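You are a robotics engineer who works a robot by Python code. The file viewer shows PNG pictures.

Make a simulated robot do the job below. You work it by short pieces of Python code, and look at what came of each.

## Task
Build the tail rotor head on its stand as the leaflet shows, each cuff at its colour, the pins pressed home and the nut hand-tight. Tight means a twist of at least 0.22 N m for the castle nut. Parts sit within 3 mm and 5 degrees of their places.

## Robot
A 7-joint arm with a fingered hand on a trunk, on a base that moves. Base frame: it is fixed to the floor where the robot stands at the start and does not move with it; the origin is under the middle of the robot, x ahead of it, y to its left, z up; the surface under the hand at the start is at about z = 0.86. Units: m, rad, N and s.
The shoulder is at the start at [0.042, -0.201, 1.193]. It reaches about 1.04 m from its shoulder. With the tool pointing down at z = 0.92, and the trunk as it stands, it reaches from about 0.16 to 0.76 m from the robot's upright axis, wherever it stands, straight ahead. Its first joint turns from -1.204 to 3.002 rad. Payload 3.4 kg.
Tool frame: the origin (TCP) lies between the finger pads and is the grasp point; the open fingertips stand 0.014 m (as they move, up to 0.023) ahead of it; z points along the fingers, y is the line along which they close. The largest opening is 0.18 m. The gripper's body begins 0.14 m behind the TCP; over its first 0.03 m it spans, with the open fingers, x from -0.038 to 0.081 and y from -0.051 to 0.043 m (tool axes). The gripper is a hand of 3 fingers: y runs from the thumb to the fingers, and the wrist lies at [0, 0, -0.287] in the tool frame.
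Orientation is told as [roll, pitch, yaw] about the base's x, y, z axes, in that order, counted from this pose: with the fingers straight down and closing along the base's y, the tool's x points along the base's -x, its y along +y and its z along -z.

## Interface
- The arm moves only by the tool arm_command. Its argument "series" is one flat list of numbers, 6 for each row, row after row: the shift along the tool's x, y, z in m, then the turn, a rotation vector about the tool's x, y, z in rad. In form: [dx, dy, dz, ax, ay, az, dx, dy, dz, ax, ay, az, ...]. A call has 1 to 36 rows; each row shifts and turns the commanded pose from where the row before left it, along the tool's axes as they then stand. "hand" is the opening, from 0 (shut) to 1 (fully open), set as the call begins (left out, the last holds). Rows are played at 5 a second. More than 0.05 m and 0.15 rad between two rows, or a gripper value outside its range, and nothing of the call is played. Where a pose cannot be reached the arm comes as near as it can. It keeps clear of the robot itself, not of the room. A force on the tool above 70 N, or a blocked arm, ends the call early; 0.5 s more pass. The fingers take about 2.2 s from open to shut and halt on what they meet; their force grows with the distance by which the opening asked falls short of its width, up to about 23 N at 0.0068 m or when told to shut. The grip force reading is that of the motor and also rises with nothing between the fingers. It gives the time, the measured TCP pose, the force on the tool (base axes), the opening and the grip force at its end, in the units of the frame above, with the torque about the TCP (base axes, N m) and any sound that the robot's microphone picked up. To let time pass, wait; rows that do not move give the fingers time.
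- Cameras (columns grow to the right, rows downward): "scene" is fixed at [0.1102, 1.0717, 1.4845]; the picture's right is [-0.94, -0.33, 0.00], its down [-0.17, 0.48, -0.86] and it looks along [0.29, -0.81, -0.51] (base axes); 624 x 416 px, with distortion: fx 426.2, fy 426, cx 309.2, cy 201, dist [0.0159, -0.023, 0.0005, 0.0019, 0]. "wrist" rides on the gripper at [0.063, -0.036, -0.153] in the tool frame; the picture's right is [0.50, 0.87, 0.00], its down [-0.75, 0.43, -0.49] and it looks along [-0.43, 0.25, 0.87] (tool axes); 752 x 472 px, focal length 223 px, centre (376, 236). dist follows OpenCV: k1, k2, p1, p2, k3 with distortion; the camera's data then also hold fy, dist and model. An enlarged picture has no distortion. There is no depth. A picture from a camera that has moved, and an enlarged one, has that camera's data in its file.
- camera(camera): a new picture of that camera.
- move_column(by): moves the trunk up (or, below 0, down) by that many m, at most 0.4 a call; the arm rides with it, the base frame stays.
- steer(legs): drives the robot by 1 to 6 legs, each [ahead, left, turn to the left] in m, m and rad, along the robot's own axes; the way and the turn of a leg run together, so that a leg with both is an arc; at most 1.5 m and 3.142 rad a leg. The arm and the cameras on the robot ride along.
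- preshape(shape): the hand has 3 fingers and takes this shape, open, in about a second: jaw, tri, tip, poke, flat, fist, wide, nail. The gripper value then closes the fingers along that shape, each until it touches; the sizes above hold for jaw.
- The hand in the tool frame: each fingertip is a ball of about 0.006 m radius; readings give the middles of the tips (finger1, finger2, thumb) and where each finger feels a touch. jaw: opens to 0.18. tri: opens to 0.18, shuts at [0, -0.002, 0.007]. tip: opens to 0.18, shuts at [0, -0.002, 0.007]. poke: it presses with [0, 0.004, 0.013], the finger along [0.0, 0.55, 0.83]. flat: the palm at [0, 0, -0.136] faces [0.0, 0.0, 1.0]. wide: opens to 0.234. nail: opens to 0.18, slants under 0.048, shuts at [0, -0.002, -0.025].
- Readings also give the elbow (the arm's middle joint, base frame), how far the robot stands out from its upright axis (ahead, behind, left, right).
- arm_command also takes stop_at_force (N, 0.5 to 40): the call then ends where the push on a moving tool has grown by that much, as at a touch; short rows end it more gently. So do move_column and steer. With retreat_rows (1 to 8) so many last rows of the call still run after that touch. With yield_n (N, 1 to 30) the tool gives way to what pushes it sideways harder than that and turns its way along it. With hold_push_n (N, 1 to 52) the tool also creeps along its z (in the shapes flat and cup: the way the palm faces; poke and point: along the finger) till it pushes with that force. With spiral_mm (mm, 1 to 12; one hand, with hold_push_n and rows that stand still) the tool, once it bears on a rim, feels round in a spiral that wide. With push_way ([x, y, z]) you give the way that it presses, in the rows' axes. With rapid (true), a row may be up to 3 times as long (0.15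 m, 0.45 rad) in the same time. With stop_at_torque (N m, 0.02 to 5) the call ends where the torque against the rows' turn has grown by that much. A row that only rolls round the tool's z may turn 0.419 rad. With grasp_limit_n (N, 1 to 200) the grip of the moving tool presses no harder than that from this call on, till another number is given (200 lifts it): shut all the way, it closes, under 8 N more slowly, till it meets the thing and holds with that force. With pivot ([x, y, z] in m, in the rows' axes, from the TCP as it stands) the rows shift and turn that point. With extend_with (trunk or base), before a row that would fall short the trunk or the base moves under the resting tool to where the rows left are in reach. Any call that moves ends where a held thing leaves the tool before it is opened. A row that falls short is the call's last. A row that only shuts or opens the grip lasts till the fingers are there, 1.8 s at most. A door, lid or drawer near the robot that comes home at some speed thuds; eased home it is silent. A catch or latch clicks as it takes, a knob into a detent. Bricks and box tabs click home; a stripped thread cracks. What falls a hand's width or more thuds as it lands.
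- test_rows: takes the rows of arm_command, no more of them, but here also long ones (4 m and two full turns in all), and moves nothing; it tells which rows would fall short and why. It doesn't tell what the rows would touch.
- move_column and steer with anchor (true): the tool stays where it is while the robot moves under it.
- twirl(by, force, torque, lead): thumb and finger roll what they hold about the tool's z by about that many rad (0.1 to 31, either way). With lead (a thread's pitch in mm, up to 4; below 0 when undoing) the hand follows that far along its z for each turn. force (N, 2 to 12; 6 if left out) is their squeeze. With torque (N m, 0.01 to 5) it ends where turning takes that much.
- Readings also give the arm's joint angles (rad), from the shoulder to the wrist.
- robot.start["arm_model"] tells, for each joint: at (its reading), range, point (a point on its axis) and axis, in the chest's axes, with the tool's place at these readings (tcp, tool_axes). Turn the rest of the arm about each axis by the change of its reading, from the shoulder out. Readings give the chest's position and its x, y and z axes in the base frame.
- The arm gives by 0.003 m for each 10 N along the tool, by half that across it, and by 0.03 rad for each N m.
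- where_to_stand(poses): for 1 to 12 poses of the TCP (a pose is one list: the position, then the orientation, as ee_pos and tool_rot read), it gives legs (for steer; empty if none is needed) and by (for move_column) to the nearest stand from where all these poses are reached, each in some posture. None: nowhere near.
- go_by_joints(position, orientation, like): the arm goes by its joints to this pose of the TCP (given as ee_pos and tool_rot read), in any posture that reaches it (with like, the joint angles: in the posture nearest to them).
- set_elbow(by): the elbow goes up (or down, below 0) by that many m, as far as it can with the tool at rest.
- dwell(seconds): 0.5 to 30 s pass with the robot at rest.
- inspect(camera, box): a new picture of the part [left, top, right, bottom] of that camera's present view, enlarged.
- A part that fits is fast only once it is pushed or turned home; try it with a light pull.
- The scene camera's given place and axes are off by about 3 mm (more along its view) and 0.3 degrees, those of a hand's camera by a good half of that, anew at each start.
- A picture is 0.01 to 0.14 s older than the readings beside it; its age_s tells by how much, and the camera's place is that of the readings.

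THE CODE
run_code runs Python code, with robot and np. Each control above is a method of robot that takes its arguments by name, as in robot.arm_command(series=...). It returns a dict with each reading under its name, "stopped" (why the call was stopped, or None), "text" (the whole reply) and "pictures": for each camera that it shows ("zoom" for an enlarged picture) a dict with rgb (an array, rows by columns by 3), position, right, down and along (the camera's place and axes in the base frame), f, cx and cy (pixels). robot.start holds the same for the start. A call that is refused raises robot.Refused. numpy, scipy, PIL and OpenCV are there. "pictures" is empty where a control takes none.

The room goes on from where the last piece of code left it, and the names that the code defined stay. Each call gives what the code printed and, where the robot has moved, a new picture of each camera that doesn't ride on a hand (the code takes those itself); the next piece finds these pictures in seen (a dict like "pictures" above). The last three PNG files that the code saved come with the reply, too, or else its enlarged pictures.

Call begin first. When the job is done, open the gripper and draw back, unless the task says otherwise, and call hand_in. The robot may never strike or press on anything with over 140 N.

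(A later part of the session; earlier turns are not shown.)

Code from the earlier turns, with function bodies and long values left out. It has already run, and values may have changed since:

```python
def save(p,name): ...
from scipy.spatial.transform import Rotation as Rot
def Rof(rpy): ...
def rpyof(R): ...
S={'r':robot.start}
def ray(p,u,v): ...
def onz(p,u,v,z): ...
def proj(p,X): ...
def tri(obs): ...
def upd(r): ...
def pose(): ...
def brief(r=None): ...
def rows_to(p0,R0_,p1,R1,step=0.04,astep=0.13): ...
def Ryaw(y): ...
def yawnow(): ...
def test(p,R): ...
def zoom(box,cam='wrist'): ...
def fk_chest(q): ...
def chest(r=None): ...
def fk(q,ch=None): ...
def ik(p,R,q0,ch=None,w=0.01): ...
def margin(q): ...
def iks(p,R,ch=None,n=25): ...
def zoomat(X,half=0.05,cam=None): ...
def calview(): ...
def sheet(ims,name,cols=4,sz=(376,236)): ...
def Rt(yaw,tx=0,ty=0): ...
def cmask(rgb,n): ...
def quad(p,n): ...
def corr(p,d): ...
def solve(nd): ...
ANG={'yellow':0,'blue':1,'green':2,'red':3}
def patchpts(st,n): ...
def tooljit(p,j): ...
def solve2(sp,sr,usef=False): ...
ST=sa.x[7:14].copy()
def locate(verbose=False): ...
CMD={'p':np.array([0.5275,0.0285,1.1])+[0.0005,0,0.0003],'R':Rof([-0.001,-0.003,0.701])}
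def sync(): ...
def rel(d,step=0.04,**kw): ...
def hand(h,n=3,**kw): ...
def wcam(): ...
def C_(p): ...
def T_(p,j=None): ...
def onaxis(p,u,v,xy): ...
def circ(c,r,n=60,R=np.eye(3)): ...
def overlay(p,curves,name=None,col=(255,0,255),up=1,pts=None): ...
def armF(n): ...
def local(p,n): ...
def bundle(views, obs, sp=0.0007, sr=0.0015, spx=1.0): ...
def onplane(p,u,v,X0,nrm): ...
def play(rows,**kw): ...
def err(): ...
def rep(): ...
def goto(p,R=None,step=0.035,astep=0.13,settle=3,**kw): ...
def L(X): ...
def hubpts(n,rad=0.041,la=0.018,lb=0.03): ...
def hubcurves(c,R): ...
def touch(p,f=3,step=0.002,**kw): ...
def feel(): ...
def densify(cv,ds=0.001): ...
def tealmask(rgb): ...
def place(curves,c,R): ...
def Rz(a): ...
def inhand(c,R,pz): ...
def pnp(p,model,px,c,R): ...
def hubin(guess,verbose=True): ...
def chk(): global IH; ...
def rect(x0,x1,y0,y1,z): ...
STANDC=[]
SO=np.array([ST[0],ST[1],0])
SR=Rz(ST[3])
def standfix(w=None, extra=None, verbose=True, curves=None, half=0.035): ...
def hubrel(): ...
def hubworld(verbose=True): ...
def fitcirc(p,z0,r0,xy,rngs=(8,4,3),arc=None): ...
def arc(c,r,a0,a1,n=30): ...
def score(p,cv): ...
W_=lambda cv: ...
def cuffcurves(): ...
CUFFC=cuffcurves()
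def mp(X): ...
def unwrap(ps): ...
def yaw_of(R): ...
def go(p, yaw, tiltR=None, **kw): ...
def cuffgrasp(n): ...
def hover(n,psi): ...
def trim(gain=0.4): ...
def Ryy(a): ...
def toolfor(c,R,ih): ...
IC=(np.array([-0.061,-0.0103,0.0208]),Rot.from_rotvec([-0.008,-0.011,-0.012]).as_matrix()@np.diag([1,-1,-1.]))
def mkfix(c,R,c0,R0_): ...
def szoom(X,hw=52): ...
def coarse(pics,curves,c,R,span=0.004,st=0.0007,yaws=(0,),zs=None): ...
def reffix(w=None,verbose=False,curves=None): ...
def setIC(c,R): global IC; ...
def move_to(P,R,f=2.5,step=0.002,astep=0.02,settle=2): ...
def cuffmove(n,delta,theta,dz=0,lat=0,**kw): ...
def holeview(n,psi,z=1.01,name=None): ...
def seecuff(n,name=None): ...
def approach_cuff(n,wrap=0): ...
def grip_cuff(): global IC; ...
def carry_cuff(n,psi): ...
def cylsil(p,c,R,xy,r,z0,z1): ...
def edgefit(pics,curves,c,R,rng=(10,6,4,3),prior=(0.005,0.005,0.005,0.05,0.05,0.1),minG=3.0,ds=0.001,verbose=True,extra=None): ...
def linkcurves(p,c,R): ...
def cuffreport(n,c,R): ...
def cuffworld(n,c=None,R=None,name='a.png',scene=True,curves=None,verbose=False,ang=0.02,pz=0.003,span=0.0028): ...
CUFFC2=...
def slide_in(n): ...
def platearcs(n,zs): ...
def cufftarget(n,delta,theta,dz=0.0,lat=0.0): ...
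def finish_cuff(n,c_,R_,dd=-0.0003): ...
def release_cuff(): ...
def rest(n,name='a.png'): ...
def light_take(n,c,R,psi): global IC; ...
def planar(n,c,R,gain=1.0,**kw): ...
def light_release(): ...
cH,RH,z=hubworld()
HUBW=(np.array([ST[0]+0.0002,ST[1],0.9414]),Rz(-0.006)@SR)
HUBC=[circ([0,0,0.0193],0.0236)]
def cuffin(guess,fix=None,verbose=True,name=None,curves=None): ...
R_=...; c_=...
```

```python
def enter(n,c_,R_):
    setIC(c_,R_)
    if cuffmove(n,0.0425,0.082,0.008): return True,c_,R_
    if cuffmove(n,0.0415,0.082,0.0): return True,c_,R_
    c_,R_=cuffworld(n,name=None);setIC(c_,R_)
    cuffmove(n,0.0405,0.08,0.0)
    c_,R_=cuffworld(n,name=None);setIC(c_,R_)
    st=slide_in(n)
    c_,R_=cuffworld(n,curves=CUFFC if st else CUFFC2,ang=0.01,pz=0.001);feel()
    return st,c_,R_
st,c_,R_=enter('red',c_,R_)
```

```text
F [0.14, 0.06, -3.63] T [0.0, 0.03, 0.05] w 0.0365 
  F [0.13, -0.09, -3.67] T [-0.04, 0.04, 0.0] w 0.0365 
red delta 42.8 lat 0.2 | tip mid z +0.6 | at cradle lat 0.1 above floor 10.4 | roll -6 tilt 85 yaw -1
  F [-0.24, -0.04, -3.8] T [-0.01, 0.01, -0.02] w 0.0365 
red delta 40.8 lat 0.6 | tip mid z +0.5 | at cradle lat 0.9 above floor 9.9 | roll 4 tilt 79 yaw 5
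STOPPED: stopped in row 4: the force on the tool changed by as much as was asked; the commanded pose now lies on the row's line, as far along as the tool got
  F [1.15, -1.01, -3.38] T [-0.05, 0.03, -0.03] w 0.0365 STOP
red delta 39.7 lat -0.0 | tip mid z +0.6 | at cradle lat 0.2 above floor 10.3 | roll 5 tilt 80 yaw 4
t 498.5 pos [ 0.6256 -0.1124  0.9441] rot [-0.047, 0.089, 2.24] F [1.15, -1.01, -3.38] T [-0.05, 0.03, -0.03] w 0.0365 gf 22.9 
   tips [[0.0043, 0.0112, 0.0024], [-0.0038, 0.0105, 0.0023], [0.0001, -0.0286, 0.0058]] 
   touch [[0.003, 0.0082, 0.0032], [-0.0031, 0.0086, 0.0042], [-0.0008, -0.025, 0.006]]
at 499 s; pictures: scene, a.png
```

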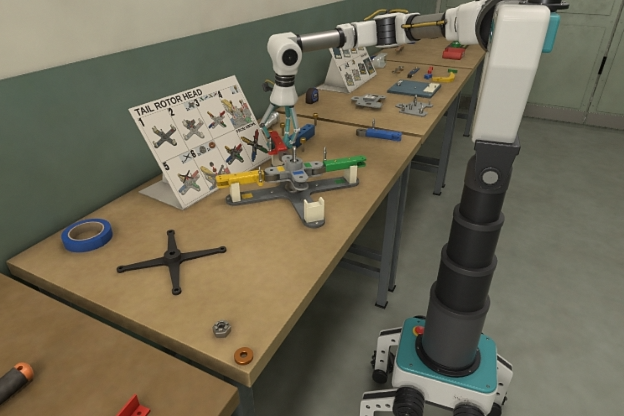

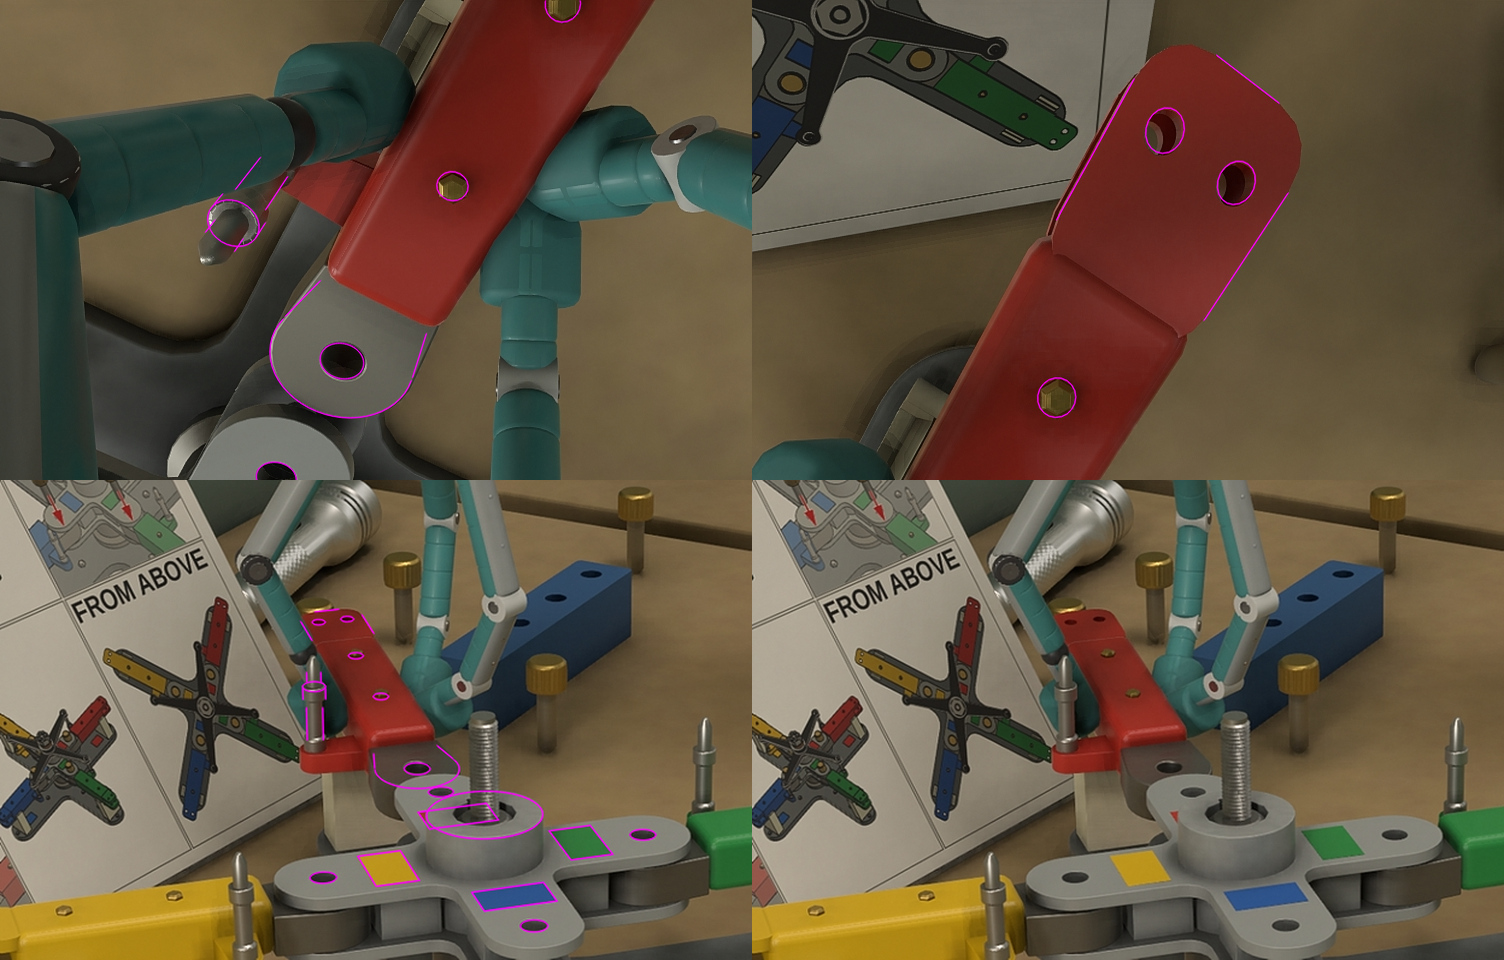

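```python
def slide_in(n,dz=0.0):
    for d,th in [(0.028,0.078),(0.018,0.054),(0.010,0.035),(0.002,0.015)]:
        if cuffmove(n,d,th,dz,step=0.0015): return True
    return False
def retry(n,c_,R_,dz):
    setIC(c_,R_)
    cuffmove(n,0.042,0.078,dz)
    c_,R_=cuffworld(n,name=None);setIC(c_,R_)
    st=slide_in(n,dz)
    c_,R_=cuffworld(n,curves=CUFFC if st else CUFFC2,ang=0.01,pz=0.001);feel()
    return st,c_,R_
st,c_,R_=retry('red',c_,R_,-0.0008)
```

```text
F [-0.04, -0.03, -3.45] T [0.02, 0.02, 0.01] w 0.0365 
red delta 42.5 lat 0.2 | tip mid z +0.0 | at cradle lat 0.1 above floor 9.1 | roll 3 tilt 77 yaw -2
  F [-0.06, -0.07, -3.5] T [-0.03, 0.0, 0.0] w 0.0365 
  F [0.11, 0.43, -3.61] T [-0.02, 0.06, -0.01] w 0.0365 
STOPPED: stopped in row 6: the force on the tool changed by as much as was asked; the commanded pose now lies on the row's line, as far along as the tool got
  F [0.18, -0.23, -3.28] T [0.01, 0.04, -0.01] w 0.0365 STOP
red delta 12.6 lat -0.5 | tip mid z +0.5 | at cradle lat -0.7 above floor 6.6 | roll -2 tilt 31 yaw -2
t 507.7 pos [ 0.6086 -0.0924  0.9389] rot [-0.037, 0.054, 2.232] F [0.18, -0.23, -3.28] T [0.01, 0.04, -0.01] w 0.0365 gf 23.8 
   tips [[0.0043, 0.0112, 0.0024], [-0.0038, 0.0105, 0.0023], [0.0001, -0.0286, 0.0058]] 
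   touch [[0.0022, 0.0093, 0.0032], [-0.0032, 0.0088, 0.0032], [0.0004, -0.0252, 0.0058]]
at 508 s; pictures: scene, a.png
```

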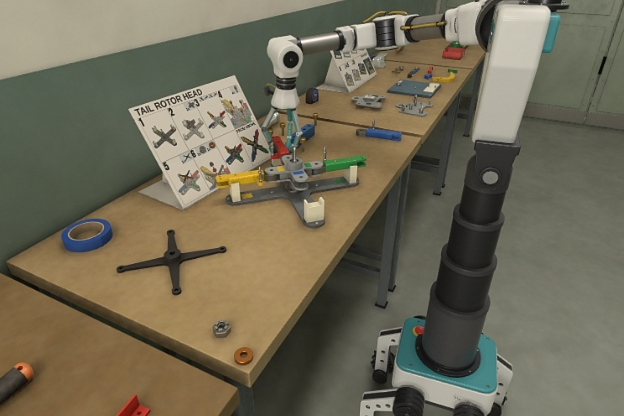

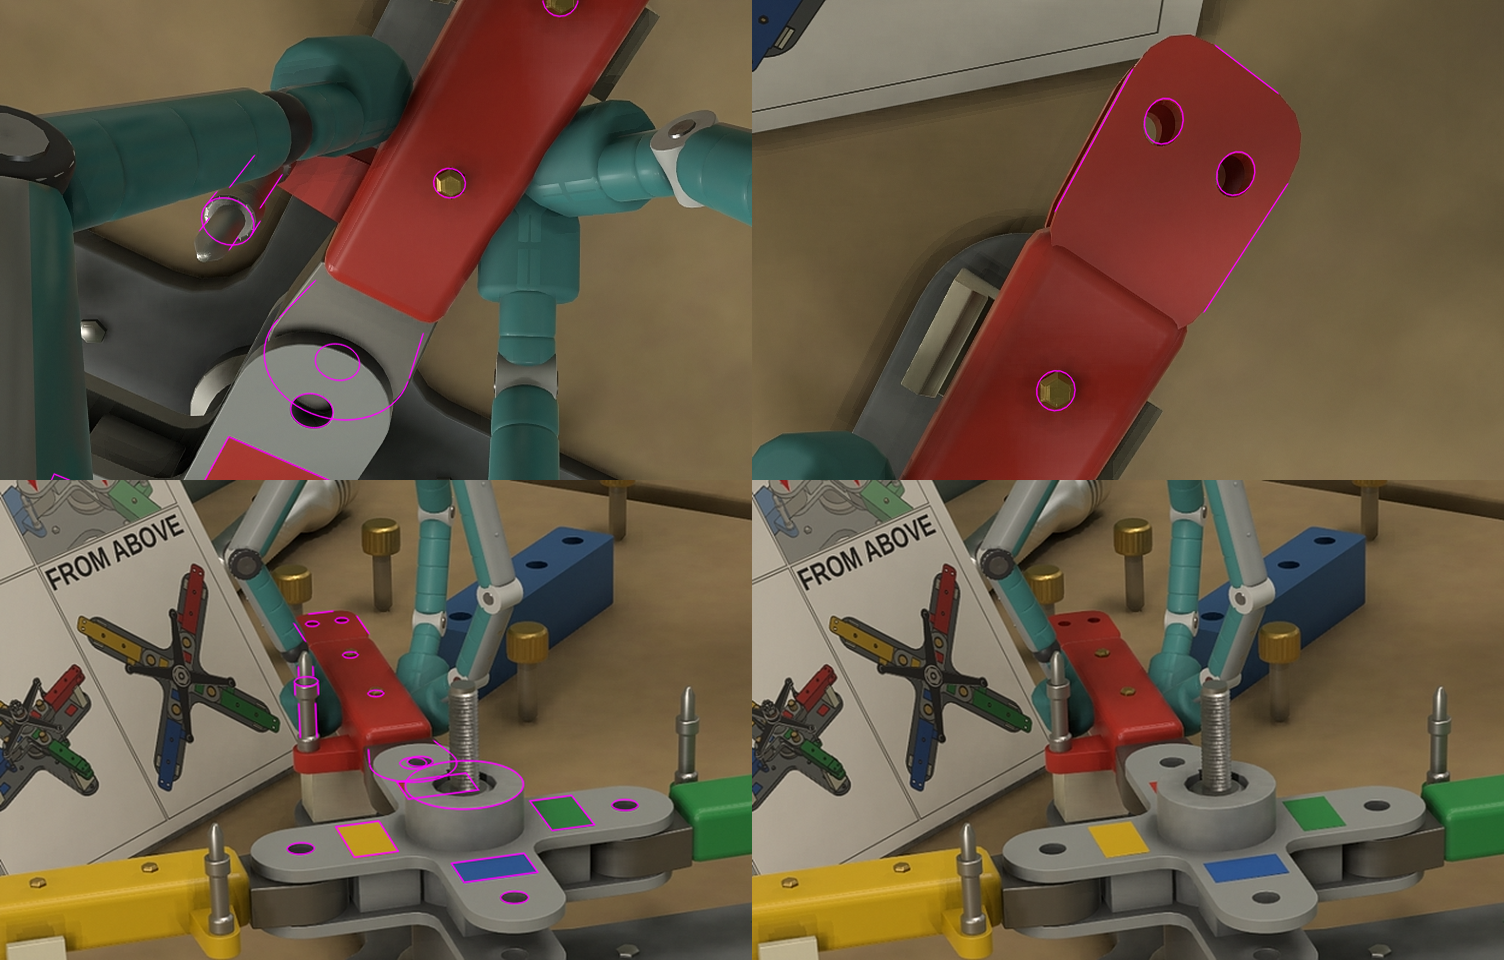

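```python
setIC(c_,R_)
st=cuffmove('red',0.007,0.025,-0.0006,step=0.0015,f=4)
if not st: st=cuffmove('red',0.002,0.014,-0.0006,step=0.0015,f=4)
c_,R_=cuffworld('red',curves=CUFFC2,ang=0.01,pz=0.001,name=None)
if not st:
    finish_cuff('red',c_,R_)
    hand(0.24,8);feel()
    c_,R_=rest('red')
```

```text
F [0.05, -0.04, -3.51] T [-0.02, -0.01, 0.0] w 0.0365 
  F [-0.08, 0.19, -3.36] T [-0.01, 0.07, 0.01] w 0.0365 
red delta 1.7 lat 0.6 | tip mid z +0.7 | at cradle lat 0.5 above floor 3.7 | roll -0 tilt 5 yaw -1
  F [0.18, 0.27, -3.02] T [-0.02, 0.05, 0.03] w 0.0365 
  F [0.04, 0.12, -2.48] T [0.01, 0.06, -0.03] w 0.0365 
  F [-0.03, 0.14, 0.15] T [0.0, 0.03, -0.01] w 0.0365 
t 514.2 pos [ 0.6016 -0.0825  0.9368] rot [-0.041, 0.033, 2.234] F [-0.03, 0.14, 0.15] T [0.0, 0.03, -0.01] w 0.0365 gf 22.7 
   tips [[0.0043, 0.0112, 0.0024], [-0.0038, 0.0105, 0.0023], [0.0001, -0.0286, 0.0058]] 
   touch [[0.0021, 0.0081, 0.003], [-0.0026, 0.0089, 0.0027], [0.0005, -0.0243, 0.0058]] 
t 516.5 pos [ 0.6016 -0.0827  0.9347] rot [-0.041, 0.033, 2.234] F [1.25, 1.15, 0.47] T [0.0, -0.01, 0.0] w 0.0434 gf 0.1 
   tips [[0.0248, 0.0144, 0.0068], [-0.0231, 0.0141, 0.0077], [0.0006, -0.0285, 0.0066]] 
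   touch [None, [-0.0251, 0.0078, 0.0077], [-0.0001, -0.024, 0.0062]] 
red delta -0.4 lat -0.9 | tip mid z +0.3 | at cradle lat -0.5 above floor 2.6 | roll -0 tilt -1 yaw 4
at 517 s; pictures: scene, a.png
```

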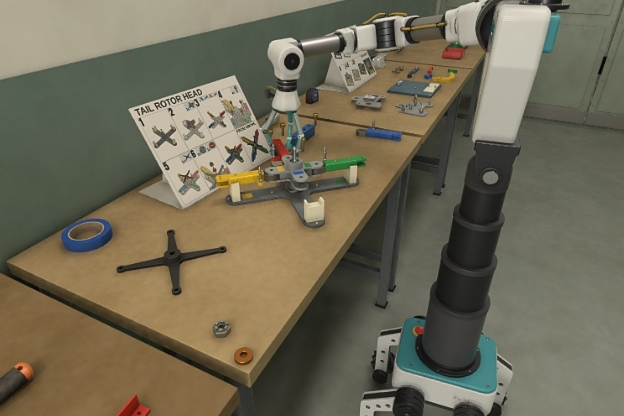

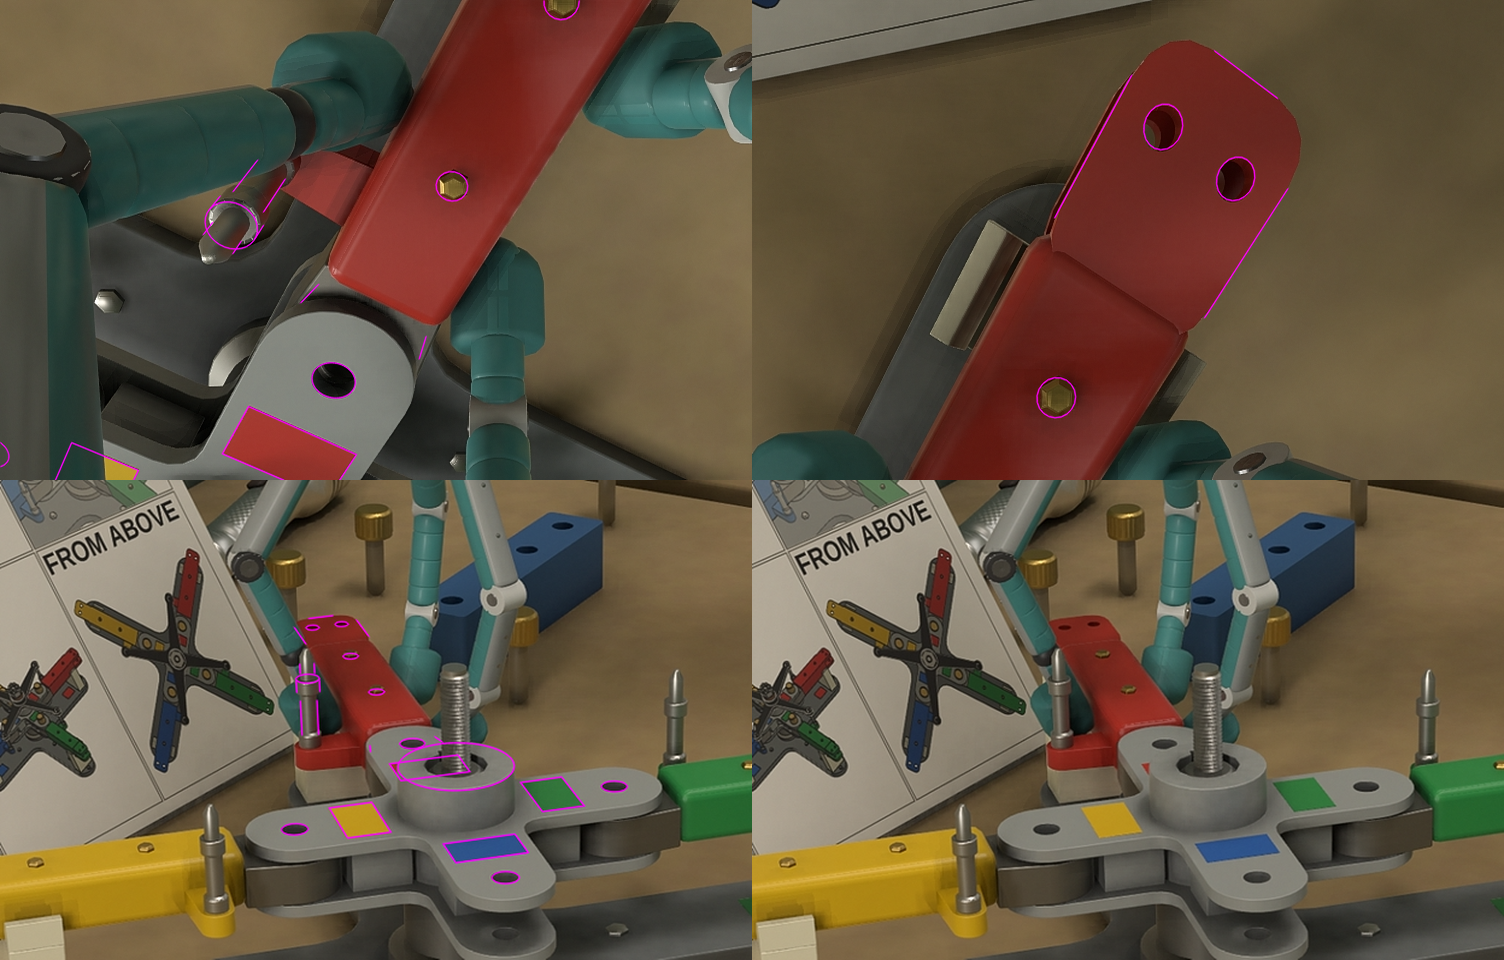

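```python
o_,Rm=armF('red')
move_to(CMD['p']+Rm@[0,0.001,0.001],CMD['R'],step=0.001,f=4);feel()
c_,R_=rest('red',None)
light_release()
c_,R_=rest('red',None)
go(np.r_[CMD['p'][:2],1.04],2.229,hand=0.6)
holeview('red',2.229,1.04,'b.png');
```

```text
F [0.34, 0.34, -1.24] T [-0.02, 0.02, 0.0] w 0.0424 
t 519.0 pos [ 0.6026 -0.082   0.9341] rot [-0.04, 0.033, 2.232] F [0.34, 0.34, -1.24] T [-0.02, 0.02, 0.0] w 0.0424 gf 0.0 
   tips [[0.0235, 0.0147, 0.0073], [-0.0239, 0.0135, 0.0074], [-0.0003, -0.0278, 0.0078]] 
   touch [[0.0248, 0.0082, 0.0066], [-0.025, 0.0086, 0.0071], [-0.0003, -0.0234, 0.0072]] 
red delta -0.6 lat -2.0 | tip mid z +0.1 | at cradle lat -0.6 above floor 2.6 | roll 1 tilt 1 yaw 12
t 520.5 pos [ 0.601  -0.0825  0.9355] rot [-0.04, 0.035, 2.232] F [-0.79, 0.73, -0.08] T [-0.03, 0.01, -0.02] w 0.0581 gf 0.0 
   tips [[0.0294, 0.0182, 0.0064], [-0.0313, 0.0179, 0.0066], [0.0001, -0.0348, 0.0076]] 
   touch [[0.0353, 0.014, 0.0091], None, None] 
red delta -0.6 lat -1.7 | tip mid z +0.3 | at cradle lat -0.4 above floor 2.7 | roll 0 tilt -0 yaw 12
cam off [ 0.0025 -0.0011  0.2507]
at 529 s; pictures: scene, b.png
```

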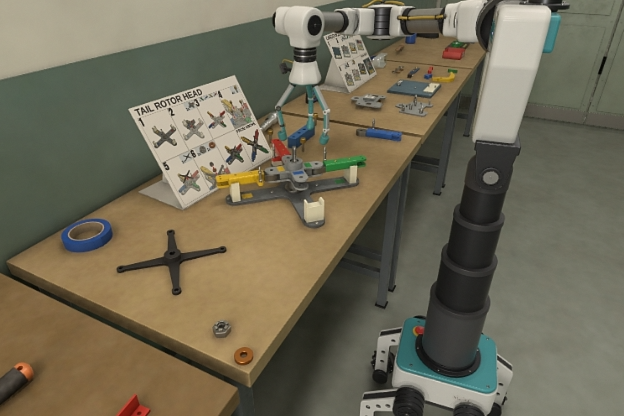

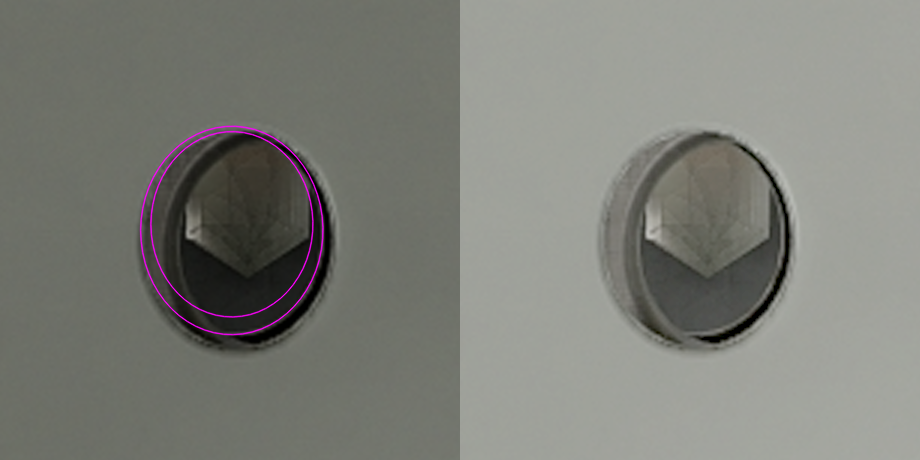

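```python
def holeerr(n,c):
    o_,Rm=armF(n);tgt=HUBW[0]+HUBW[1]@(Rz(ANG[n]*np.pi/2)@[0.0681,0,0]);return (Rm.T@(c-tgt))[:2]*1000
def centre_cuff(n,c_,R_,take=True,psi=None):
    if take:
        if light_take(n,c_,R_,psi): return c_,R_
        hand(0.245,4);feel()
        c_,R_=cuffworld(n,c_,R_,curves=CUFFC2,ang=0.002,pz=0.0005,name=None)
    for k in range(4):
        e=holeerr(n,c_);print('hole error',e.round(2))
        if np.linalg.norm(e)<0.55: break
        c_,R_=planar(n,c_,R_)
        c_,R_=cuffworld(n,c_,R_,curves=CUFFC2,ang=0.002,pz=0.0005,name=None)
    light_release()
    c_,R_=rest(n,None);print('hole error',holeerr(n,c_).round(2))
    return c_,R_
c_,R_=centre_cuff('red',c_,R_,True,2.229)
go(np.r_[CMD['p'][:2],1.04],2.229,hand=0.6)
holeview('red',2.229,1.04,'b.png');
```

```text
F [0.05, -0.36, 0.0] T [0.01, 0.0, -0.01] w 0.0549 
t 537.1 pos [ 0.5976 -0.0774  0.9393] rot [0.002, -0.004, 2.241] F [0.05, -0.36, 0.0] T [0.01, 0.0, -0.01] w 0.0549 gf 0.1 
   tips [[0.0301, 0.0183, 0.0075], [-0.0295, 0.0169, 0.0066], [0.0003, -0.0341, 0.0083]] 
   touch None 
t 538.5 pos [ 0.5978 -0.0773  0.9394] rot [0.002, -0.004, 2.241] F [0.03, 0.21, -0.19] T [0.0, 0.0, 0.0] w 0.0449 gf 0.1 
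   tips [[0.0256, 0.0137, 0.0069], [-0.0255, 0.0154, 0.0076], [-0.0002, -0.029, 0.0068]] 
   touch [None, None, [-0.0006, -0.0242, 0.0071]] 
red delta -0.8 lat -1.9 | tip mid z +0.3 | at cradle lat -0.3 above floor 2.6 | roll 1 tilt -1 yaw 14
hole error [-0.94 -1.63]
  F [-0.78, 0.3, 0.48] T [0.0, -0.02, 0.01] w 0.0441 
red delta -0.6 lat -2.0 | tip mid z +0.3 | at cradle lat -0.4 above floor 2.5 | roll -0 tilt -1 yaw 14
hole error [-0.7  -1.77]
  F [-0.86, -0.2, 0.22] T [-0.02, -0.02, 0.03] w 0.0416 
red delta -0.3 lat 0.6 | tip mid z +0.4 | at cradle lat 0.2 above floor 2.6 | roll 0 tilt -1 yaw -4
hole error [-0.41  0.88]
  F [-0.31, 0.73, -0.45] T [0.04, 0.01, -0.01] w 0.0435 
red delta 0.1 lat 0.7 | tip mid z +0.2 | at cradle lat 0.0 above floor 2.5 | roll 0 tilt -1 yaw -6
hole error [-0.04  0.94]
  F [0.97, 0.79, -0.18] T [0.01, -0.01, 0.01] w 0.0446 
red delta 0.1 lat -0.3 | tip mid z +0.4 | at cradle lat -0.6 above floor 2.5 | roll -0 tilt -2 yaw -3
t 546.9 pos [ 0.5994 -0.0805  0.9392] rot [-0.001, 0.001, 2.228] F [-0.04, 0.11, -0.07] T [0.04, -0.03, 0.0] w 0.0564 gf 0.0 
   tips [[0.0296, 0.0178, 0.0073], [-0.0297, 0.0167, 0.008], [0.0001, -0.0346, 0.0072]] 
   touch None 
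red delta 0.1 lat 0.0 | tip mid z +0.3 | at cradle lat -0.5 above floor 2.6 | roll -0 tilt -1 yaw -4
hole error [-0.05  0.25]
cam off [0.0018 0.0002 0.25  ]
at 556 s; pictures: scene, b.png
```

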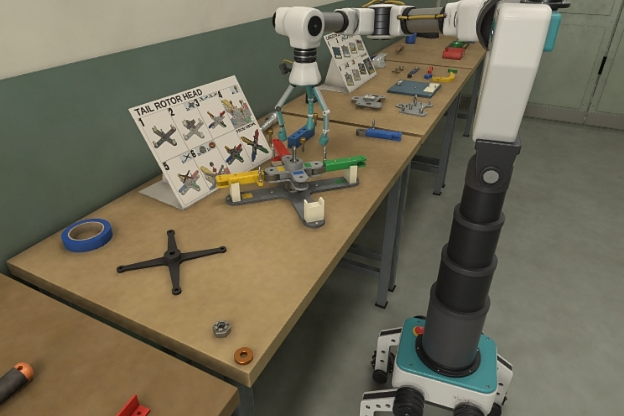

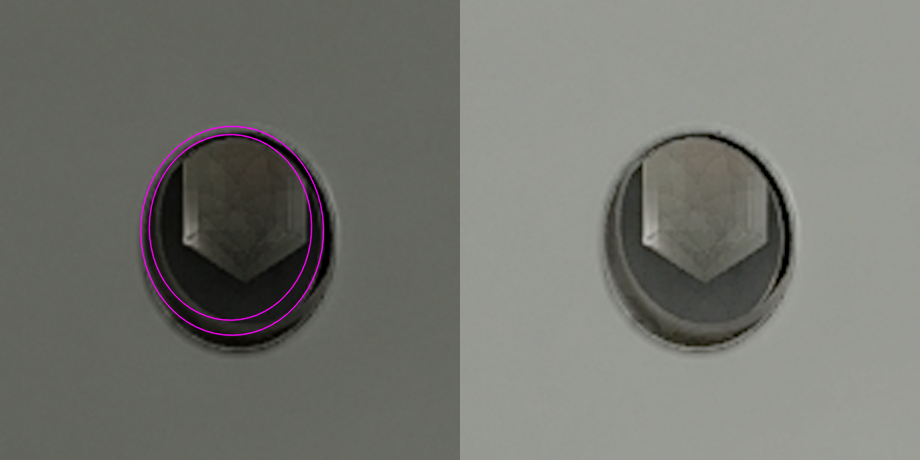

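```python
approach_cuff('blue',-2*np.pi);print(S['r']['joint angles'])
```

```text
blue [ 0.4496 -0.4876  0.8581] 3.1191
blue [ 0.4501 -0.4876  0.8593] 3.1214
blue [ 0.4499 -0.4882  0.8586] 3.121
t 572.4 pos [ 0.3872 -0.4783  0.8793] rot [0.007, -0.004, -0.023] F [-0.07, -0.28, 0.2] T [0.0, 0.03, 0.02] w 0.0684 gf 0.1 
   tips [[0.0351, 0.0196, 0.0086], [-0.0358, 0.0213, 0.0088], [-0.0001, -0.0414, 0.0067]] 
   touch None 
[0.991, 1.553, -1.424, 1.607, -1.597, 1.129, 1.653]
at 572 s; pictures: scene, a.png, b.png
```

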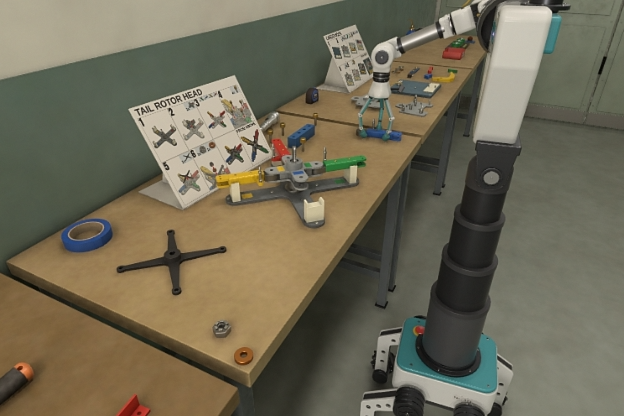

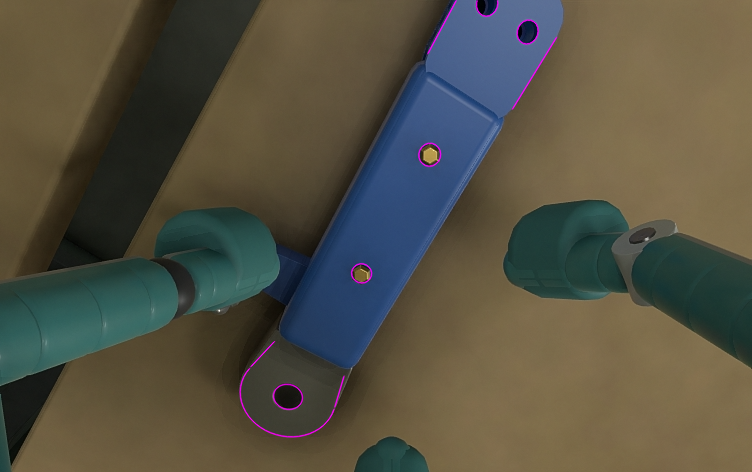

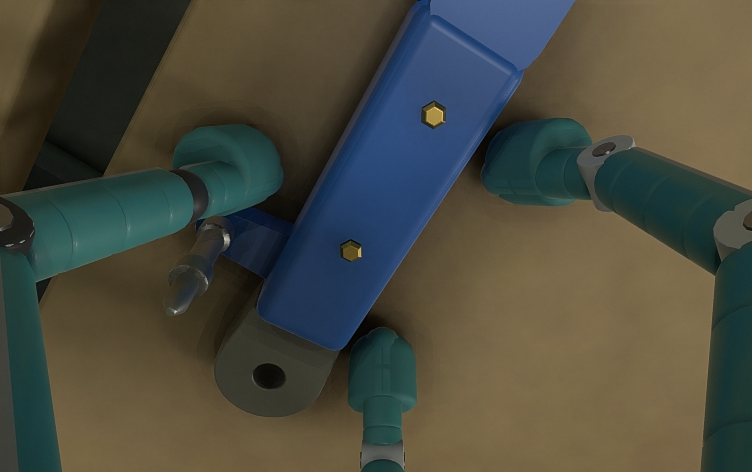

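```python
grip_cuff()
if S['r']['grip_width']>0.03 and S['r'].get('mean force')[2]<-2.5:
    go([0.42,-0.33,0.94],3.9,step=0.01,astep=0.08);feel();print(S['r']['joint angles'])
    IC,c_,R_=cuffin(IC,name='b.png')
    carry_cuff('blue',5.37)
    c_,R_=cuffworld('blue',scene=False,name=None,span=0.0042);c_,R_=cuffworld('blue',c_,R_)
```

```text
t 576.8 pos [ 0.3873 -0.4781  0.8791] rot [0.007, -0.004, -0.023] F [-0.02, 0.32, 0.11] T [-0.02, -0.02, 0.0] w 0.0378 gf 23.4 
   tips [[0.0061, 0.0088, 0.003], [-0.0072, 0.0092, 0.0028], [-0.0003, -0.0306, 0.0062]] 
   touch [[0.0072, 0.0054, 0.0049], [-0.0068, 0.0049, 0.0051], [-0.0001, -0.0274, 0.0058]] 
t 578.8 pos [ 0.3884 -0.4771  0.8916] rot [0.008, -0.004, -0.023] F [0.04, 0.25, -3.33] T [0.07, -0.02, 0.01] w 0.0384 gf 23.6 
   tips [[0.0067, 0.0079, 0.0037], [-0.0072, 0.0084, 0.0032], [-0.0003, -0.0306, 0.0062]] 
   touch [[0.0064, 0.0045, 0.005], [-0.0075, 0.0051, 0.0048], [-0.0012, -0.0267, 0.0063]] 
in hand [-62.6  -9.8  17.8] [-27. -15.  -3.] world [ 0.4498 -0.4891  0.8987] [-0.0295  0.0117  3.1207]
in hand [-62.9 -10.1  20.1] [-26. -14.  -3.] world [ 0.4493 -0.49    0.9217] [-0.0278  0.0114  3.1207]
t 582.6 pos [ 0.3867 -0.4784  0.942 ] rot [0.002, 0.003, -0.024] F [-0.27, 0.35, -3.3] T [0.06, 0.02, -0.01] w 0.0382 gf 23.2 
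   tips [[0.0067, 0.0079, 0.0037], [-0.0072, 0.0084, 0.0032], [-0.0003, -0.0306, 0.0062]] 
   touch [[0.0066, 0.0057, 0.005], [-0.0074, 0.0053, 0.0052], [0.0004, -0.0279, 0.0066]] 
t 594.1 pos [ 0.4207 -0.329   0.9426] rot [-0.006, 0.001, -2.384] F [0.0, -0.03, -3.64] T [-0.02, -0.03, -0.01] w 0.0383 gf 23.5 
   tips [[0.0067, 0.0079, 0.0037], [-0.0072, 0.0084, 0.0032], [-0.0003, -0.0306, 0.0062]] 
   touch [[0.0071, 0.0055, 0.0054], [-0.0069, 0.0052, 0.0053], [0.0009, -0.0268, 0.0061]] 
[1.15, 1.389, -1.365, 1.862, -1.705, 1.389, -1.85]
in hand [-61.9 -11.3  17.1] [-24. -14.   1.] world [ 0.3679 -0.3633  0.9255] [-0.0182  0.0131  0.7566]
cmd/meas differ [ 0.8 -1.9  4.3  5.1  4.8 -0.8]
cmd/meas differ [-0.5 -1.   3.9  6.   2.1  0.2]
607.9 [-0.5 -1.   3.9  6.   2.1  0.2] [0.0156, 0.0569, 1.3383] [0.0089, -0.0016, 1.0] [0.0117, 0.0589, 0.002] [1.433, 0.178, -1.4, 1.632, -1.707, 1.717, -2.367]
  F [0.05, -0.08, -3.71] T [0.02, 0.0, 0.0] w 0.0365 
t 613.6 pos [0.4307 0.1738 0.9563] rot [-0.028, 0.094, -0.907] F [0.05, -0.08, -3.71] T [0.02, 0.0, 0.0] w 0.0365 gf 22.8 
   tips [[0.0037, 0.0106, 0.0019], [-0.0045, 0.011, 0.0019], [0.0002, -0.0272, 0.0062]] 
   touch [[0.0029, 0.0089, 0.003], [-0.0035, 0.0079, 0.0034], [-0.0007, -0.0241, 0.0052]] 
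blue delta 44.1 lat -5.6 | tip mid z +17.5 | at cradle lat -5.8 above floor 23.0 | roll -18 tilt 37 yaw -4
blue delta 44.0 lat -5.3 | tip mid z +17.5 | at cradle lat -5.6 above floor 23.3 | roll -15 tilt 40 yaw -5
at 614 s; pictures: scene, b.png, a.png
```

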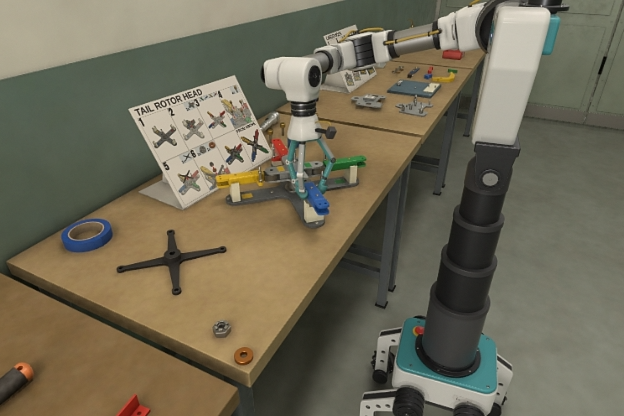

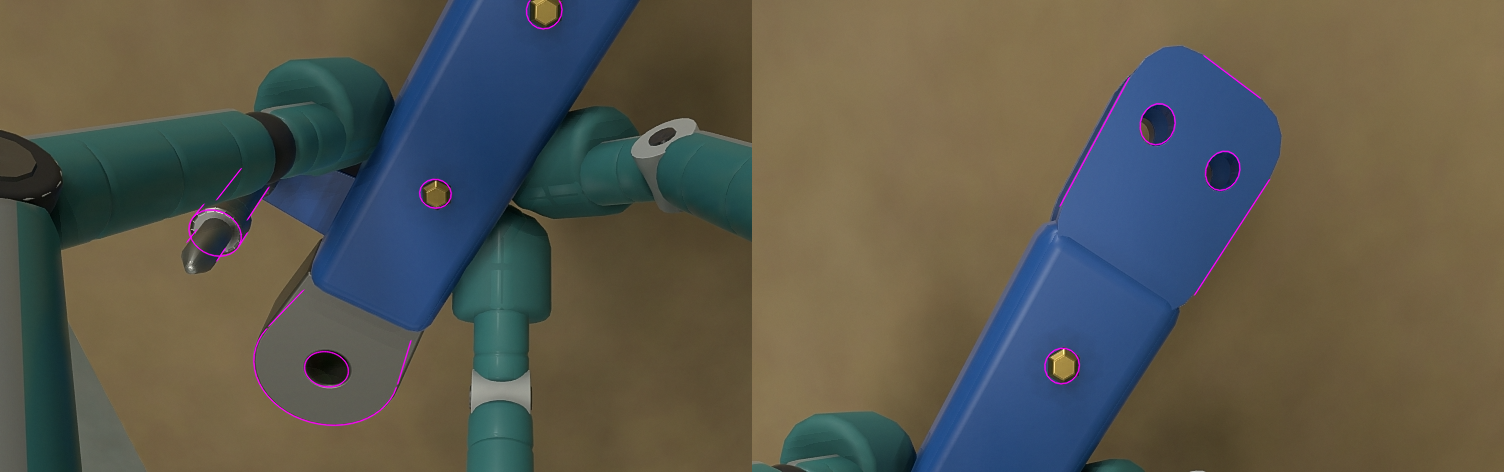

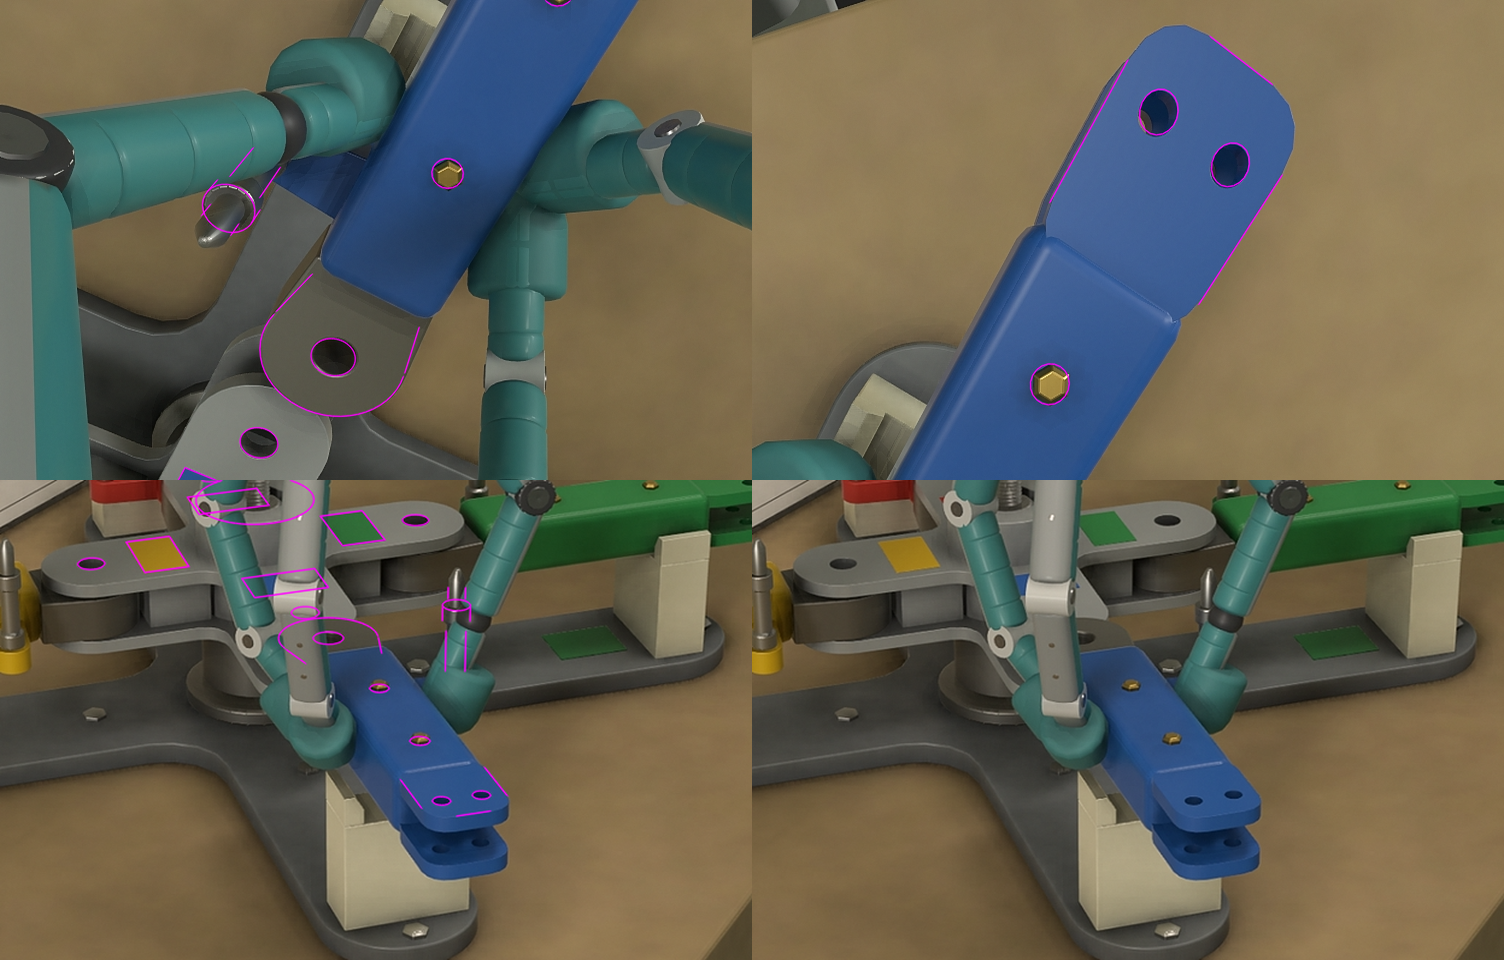

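```python
def slide_in(n,dz=0.0):
    for d,th,f in [(0.034,0.079,2.5),(0.028,0.078,4),(0.018,0.054,4),(0.010,0.035,4),(0.002,0.015,4)]:
        if cuffmove(n,d,th,dz,step=0.0015,f=f): return True
    return False
setIC(c_,R_)
cuffmove('blue',0.0435,0.08,0.012)
c_,R_=cuffworld('blue',name=None);setIC(c_,R_)
st=cuffmove('blue',0.0425,0.08,-0.0005)
c_,R_=cuffworld('blue',name=None)
if not st: st,c_,R_=retry('blue',c_,R_,-0.0005)
```

```text
F [-0.02, 0.08, -3.91] T [0.0, -0.01, -0.01] w 0.0365 
blue delta 44.2 lat 0.9 | tip mid z +11.7 | at cradle lat 0.6 above floor 21.5 | roll -5 tilt 86 yaw -4
  F [-0.2, 0.04, -3.79] T [0.03, -0.04, 0.0] w 0.0365 
blue delta 43.6 lat 0.1 | tip mid z +0.5 | at cradle lat 0.4 above floor 9.6 | roll 1 tilt 78 yaw 4
  F [-0.51, -0.21, -3.73] T [0.01, -0.02, 0.0] w 0.0365 
blue delta 42.6 lat -1.0 | tip mid z +0.2 | at cradle lat -0.7 above floor 9.6 | roll 1 tilt 80 yaw 4
  F [-0.17, 0.0, -3.86] T [-0.01, -0.01, 0.0] w 0.0365 
  F [0.02, -0.25, -3.65] T [-0.01, 0.0, 0.01] w 0.0365 
  F [0.33, -0.1, -3.9] T [0.02, -0.02, 0.01] w 0.0366 
  F [0.32, -0.06, -3.84] T [-0.01, -0.03, 0.0] w 0.0366 
  F [0.08, 0.27, -3.96] T [-0.01, -0.07, -0.01] w 0.0366 
blue delta 2.3 lat 1.5 | tip mid z +0.7 | at cradle lat 0.7 above floor 4.5 | roll 3 tilt 11 yaw -7
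t 628.9 pos [0.4522 0.1374 0.9359] rot [-0.041, 0.063, -0.912] F [0.08, 0.27, -3.96] T [-0.01, -0.07, -0.01] w 0.0366 gf 23.1 
   tips [[0.0037, 0.0106, 0.0019], [-0.0036, 0.0102, 0.0019], [0.0002, -0.0277, 0.0062]] 
   touch [[0.0029, 0.0084, 0.0036], [-0.003, 0.0083, 0.0042], [-0.0005, -0.0256, 0.0064]]
at 629 s; pictures: scene, a.png
```

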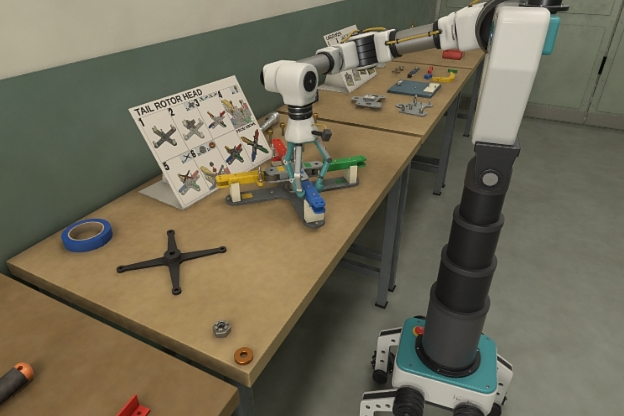

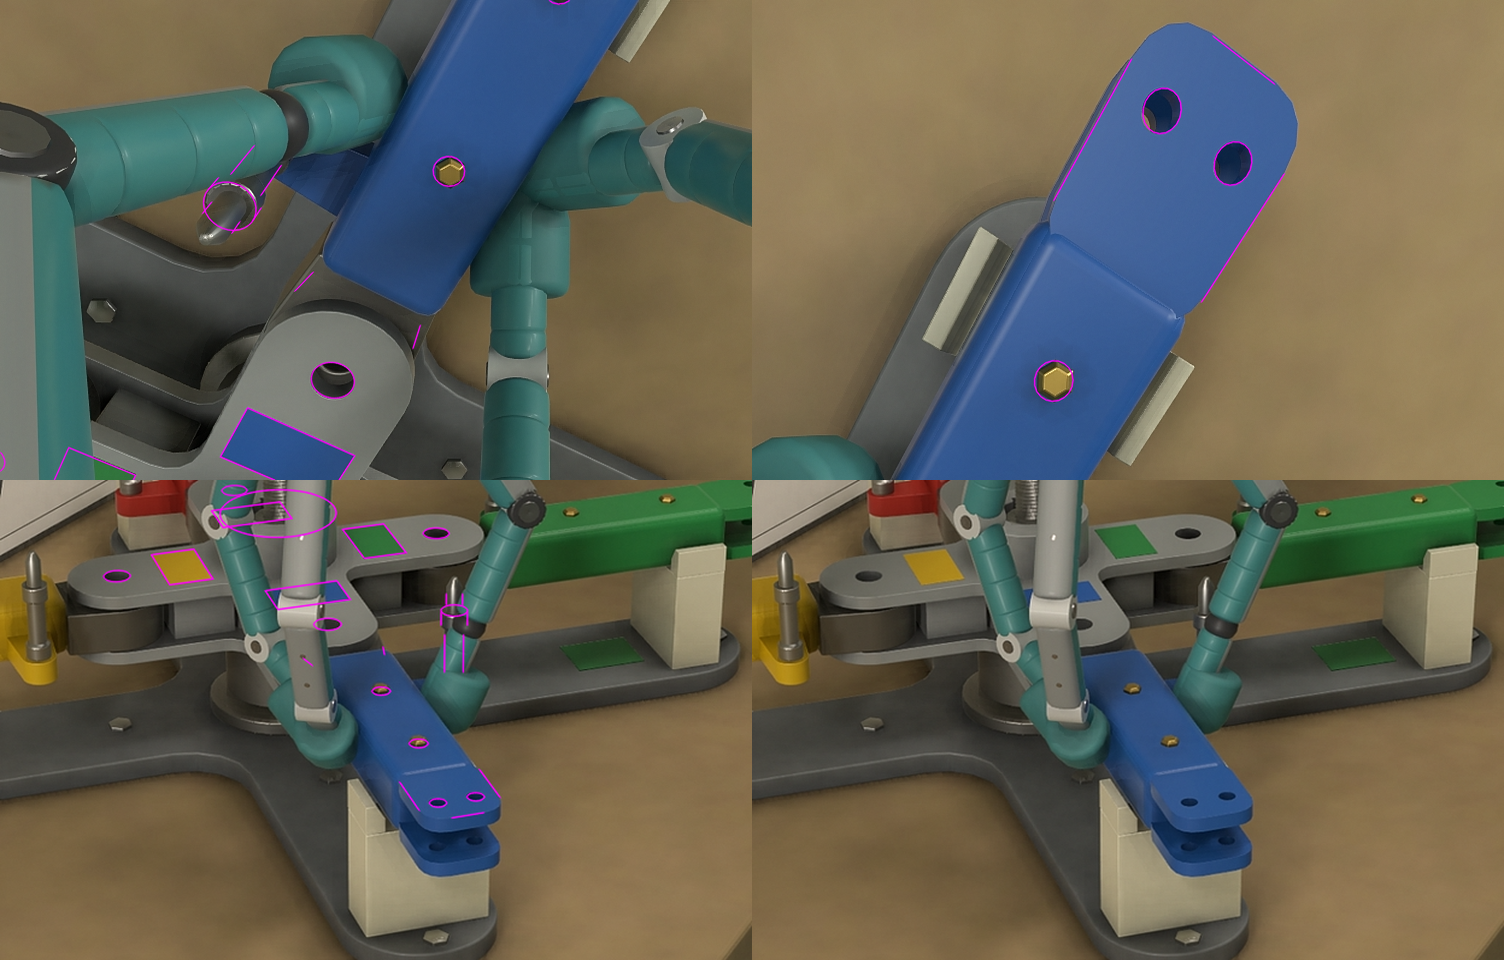

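```python
finish_cuff('blue',c_,R_,0.0)
hand(0.29,8);feel()
touch(CMD['p']+[0,0,0.03],3,step=0.003)
rel([0,0,0.065],step=0.02)
c_,R_=rest('blue',None);e=holeerr('blue',c_);print(e)
if np.linalg.norm(e)>0.7: c_,R_=centre_cuff('blue',c_,R_,True,5.37)
go(np.r_[CMD['p'][:2],1.04],5.37,hand=0.6)
holeview('blue',5.0,1.04,'b.png');
```

```text
F [-0.28, 0.07, -3.09] T [-0.01, -0.05, 0.03] w 0.0366 
  F [0.55, 0.24, -1.71] T [0.07, -0.02, 0.0] w 0.0364 
  F [0.45, 0.66, 1.59] T [0.02, -0.01, 0.03] w 0.0364 
t 632.2 pos [0.4524 0.1362 0.9348] rot [-0.035, 0.056, -0.903] F [0.45, 0.66, 1.59] T [0.02, -0.01, 0.03] w 0.0364 gf 23.1 
   tips [[0.0041, 0.0124, 0.0017], [-0.0032, 0.0124, 0.0019], [0.0001, -0.0274, 0.0052]] 
   touch [[0.0027, 0.0088, 0.004], [-0.0032, 0.0091, 0.0041], [0.0004, -0.024, 0.0057]] 
t 635.6 pos [0.4535 0.1357 0.9349] rot [-0.036, 0.056, -0.903] F [0.04, 0.22, -0.25] T [0.01, 0.01, -0.01] w 0.0531 gf 0.0 
   tips [[0.0283, 0.0161, 0.0073], [-0.0279, 0.0161, 0.007], [-0.0001, -0.032, 0.0074]] 
   touch None 
blue delta -0.2 lat -0.1 | tip mid z +0.2 | at cradle lat 0.2 above floor 3.0 | roll 0 tilt 3 yaw 3
[-0.1248  0.4556]
cam off [-0.0003 -0.0018  0.255 ]
at 644 s; pictures: scene, b.png
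```

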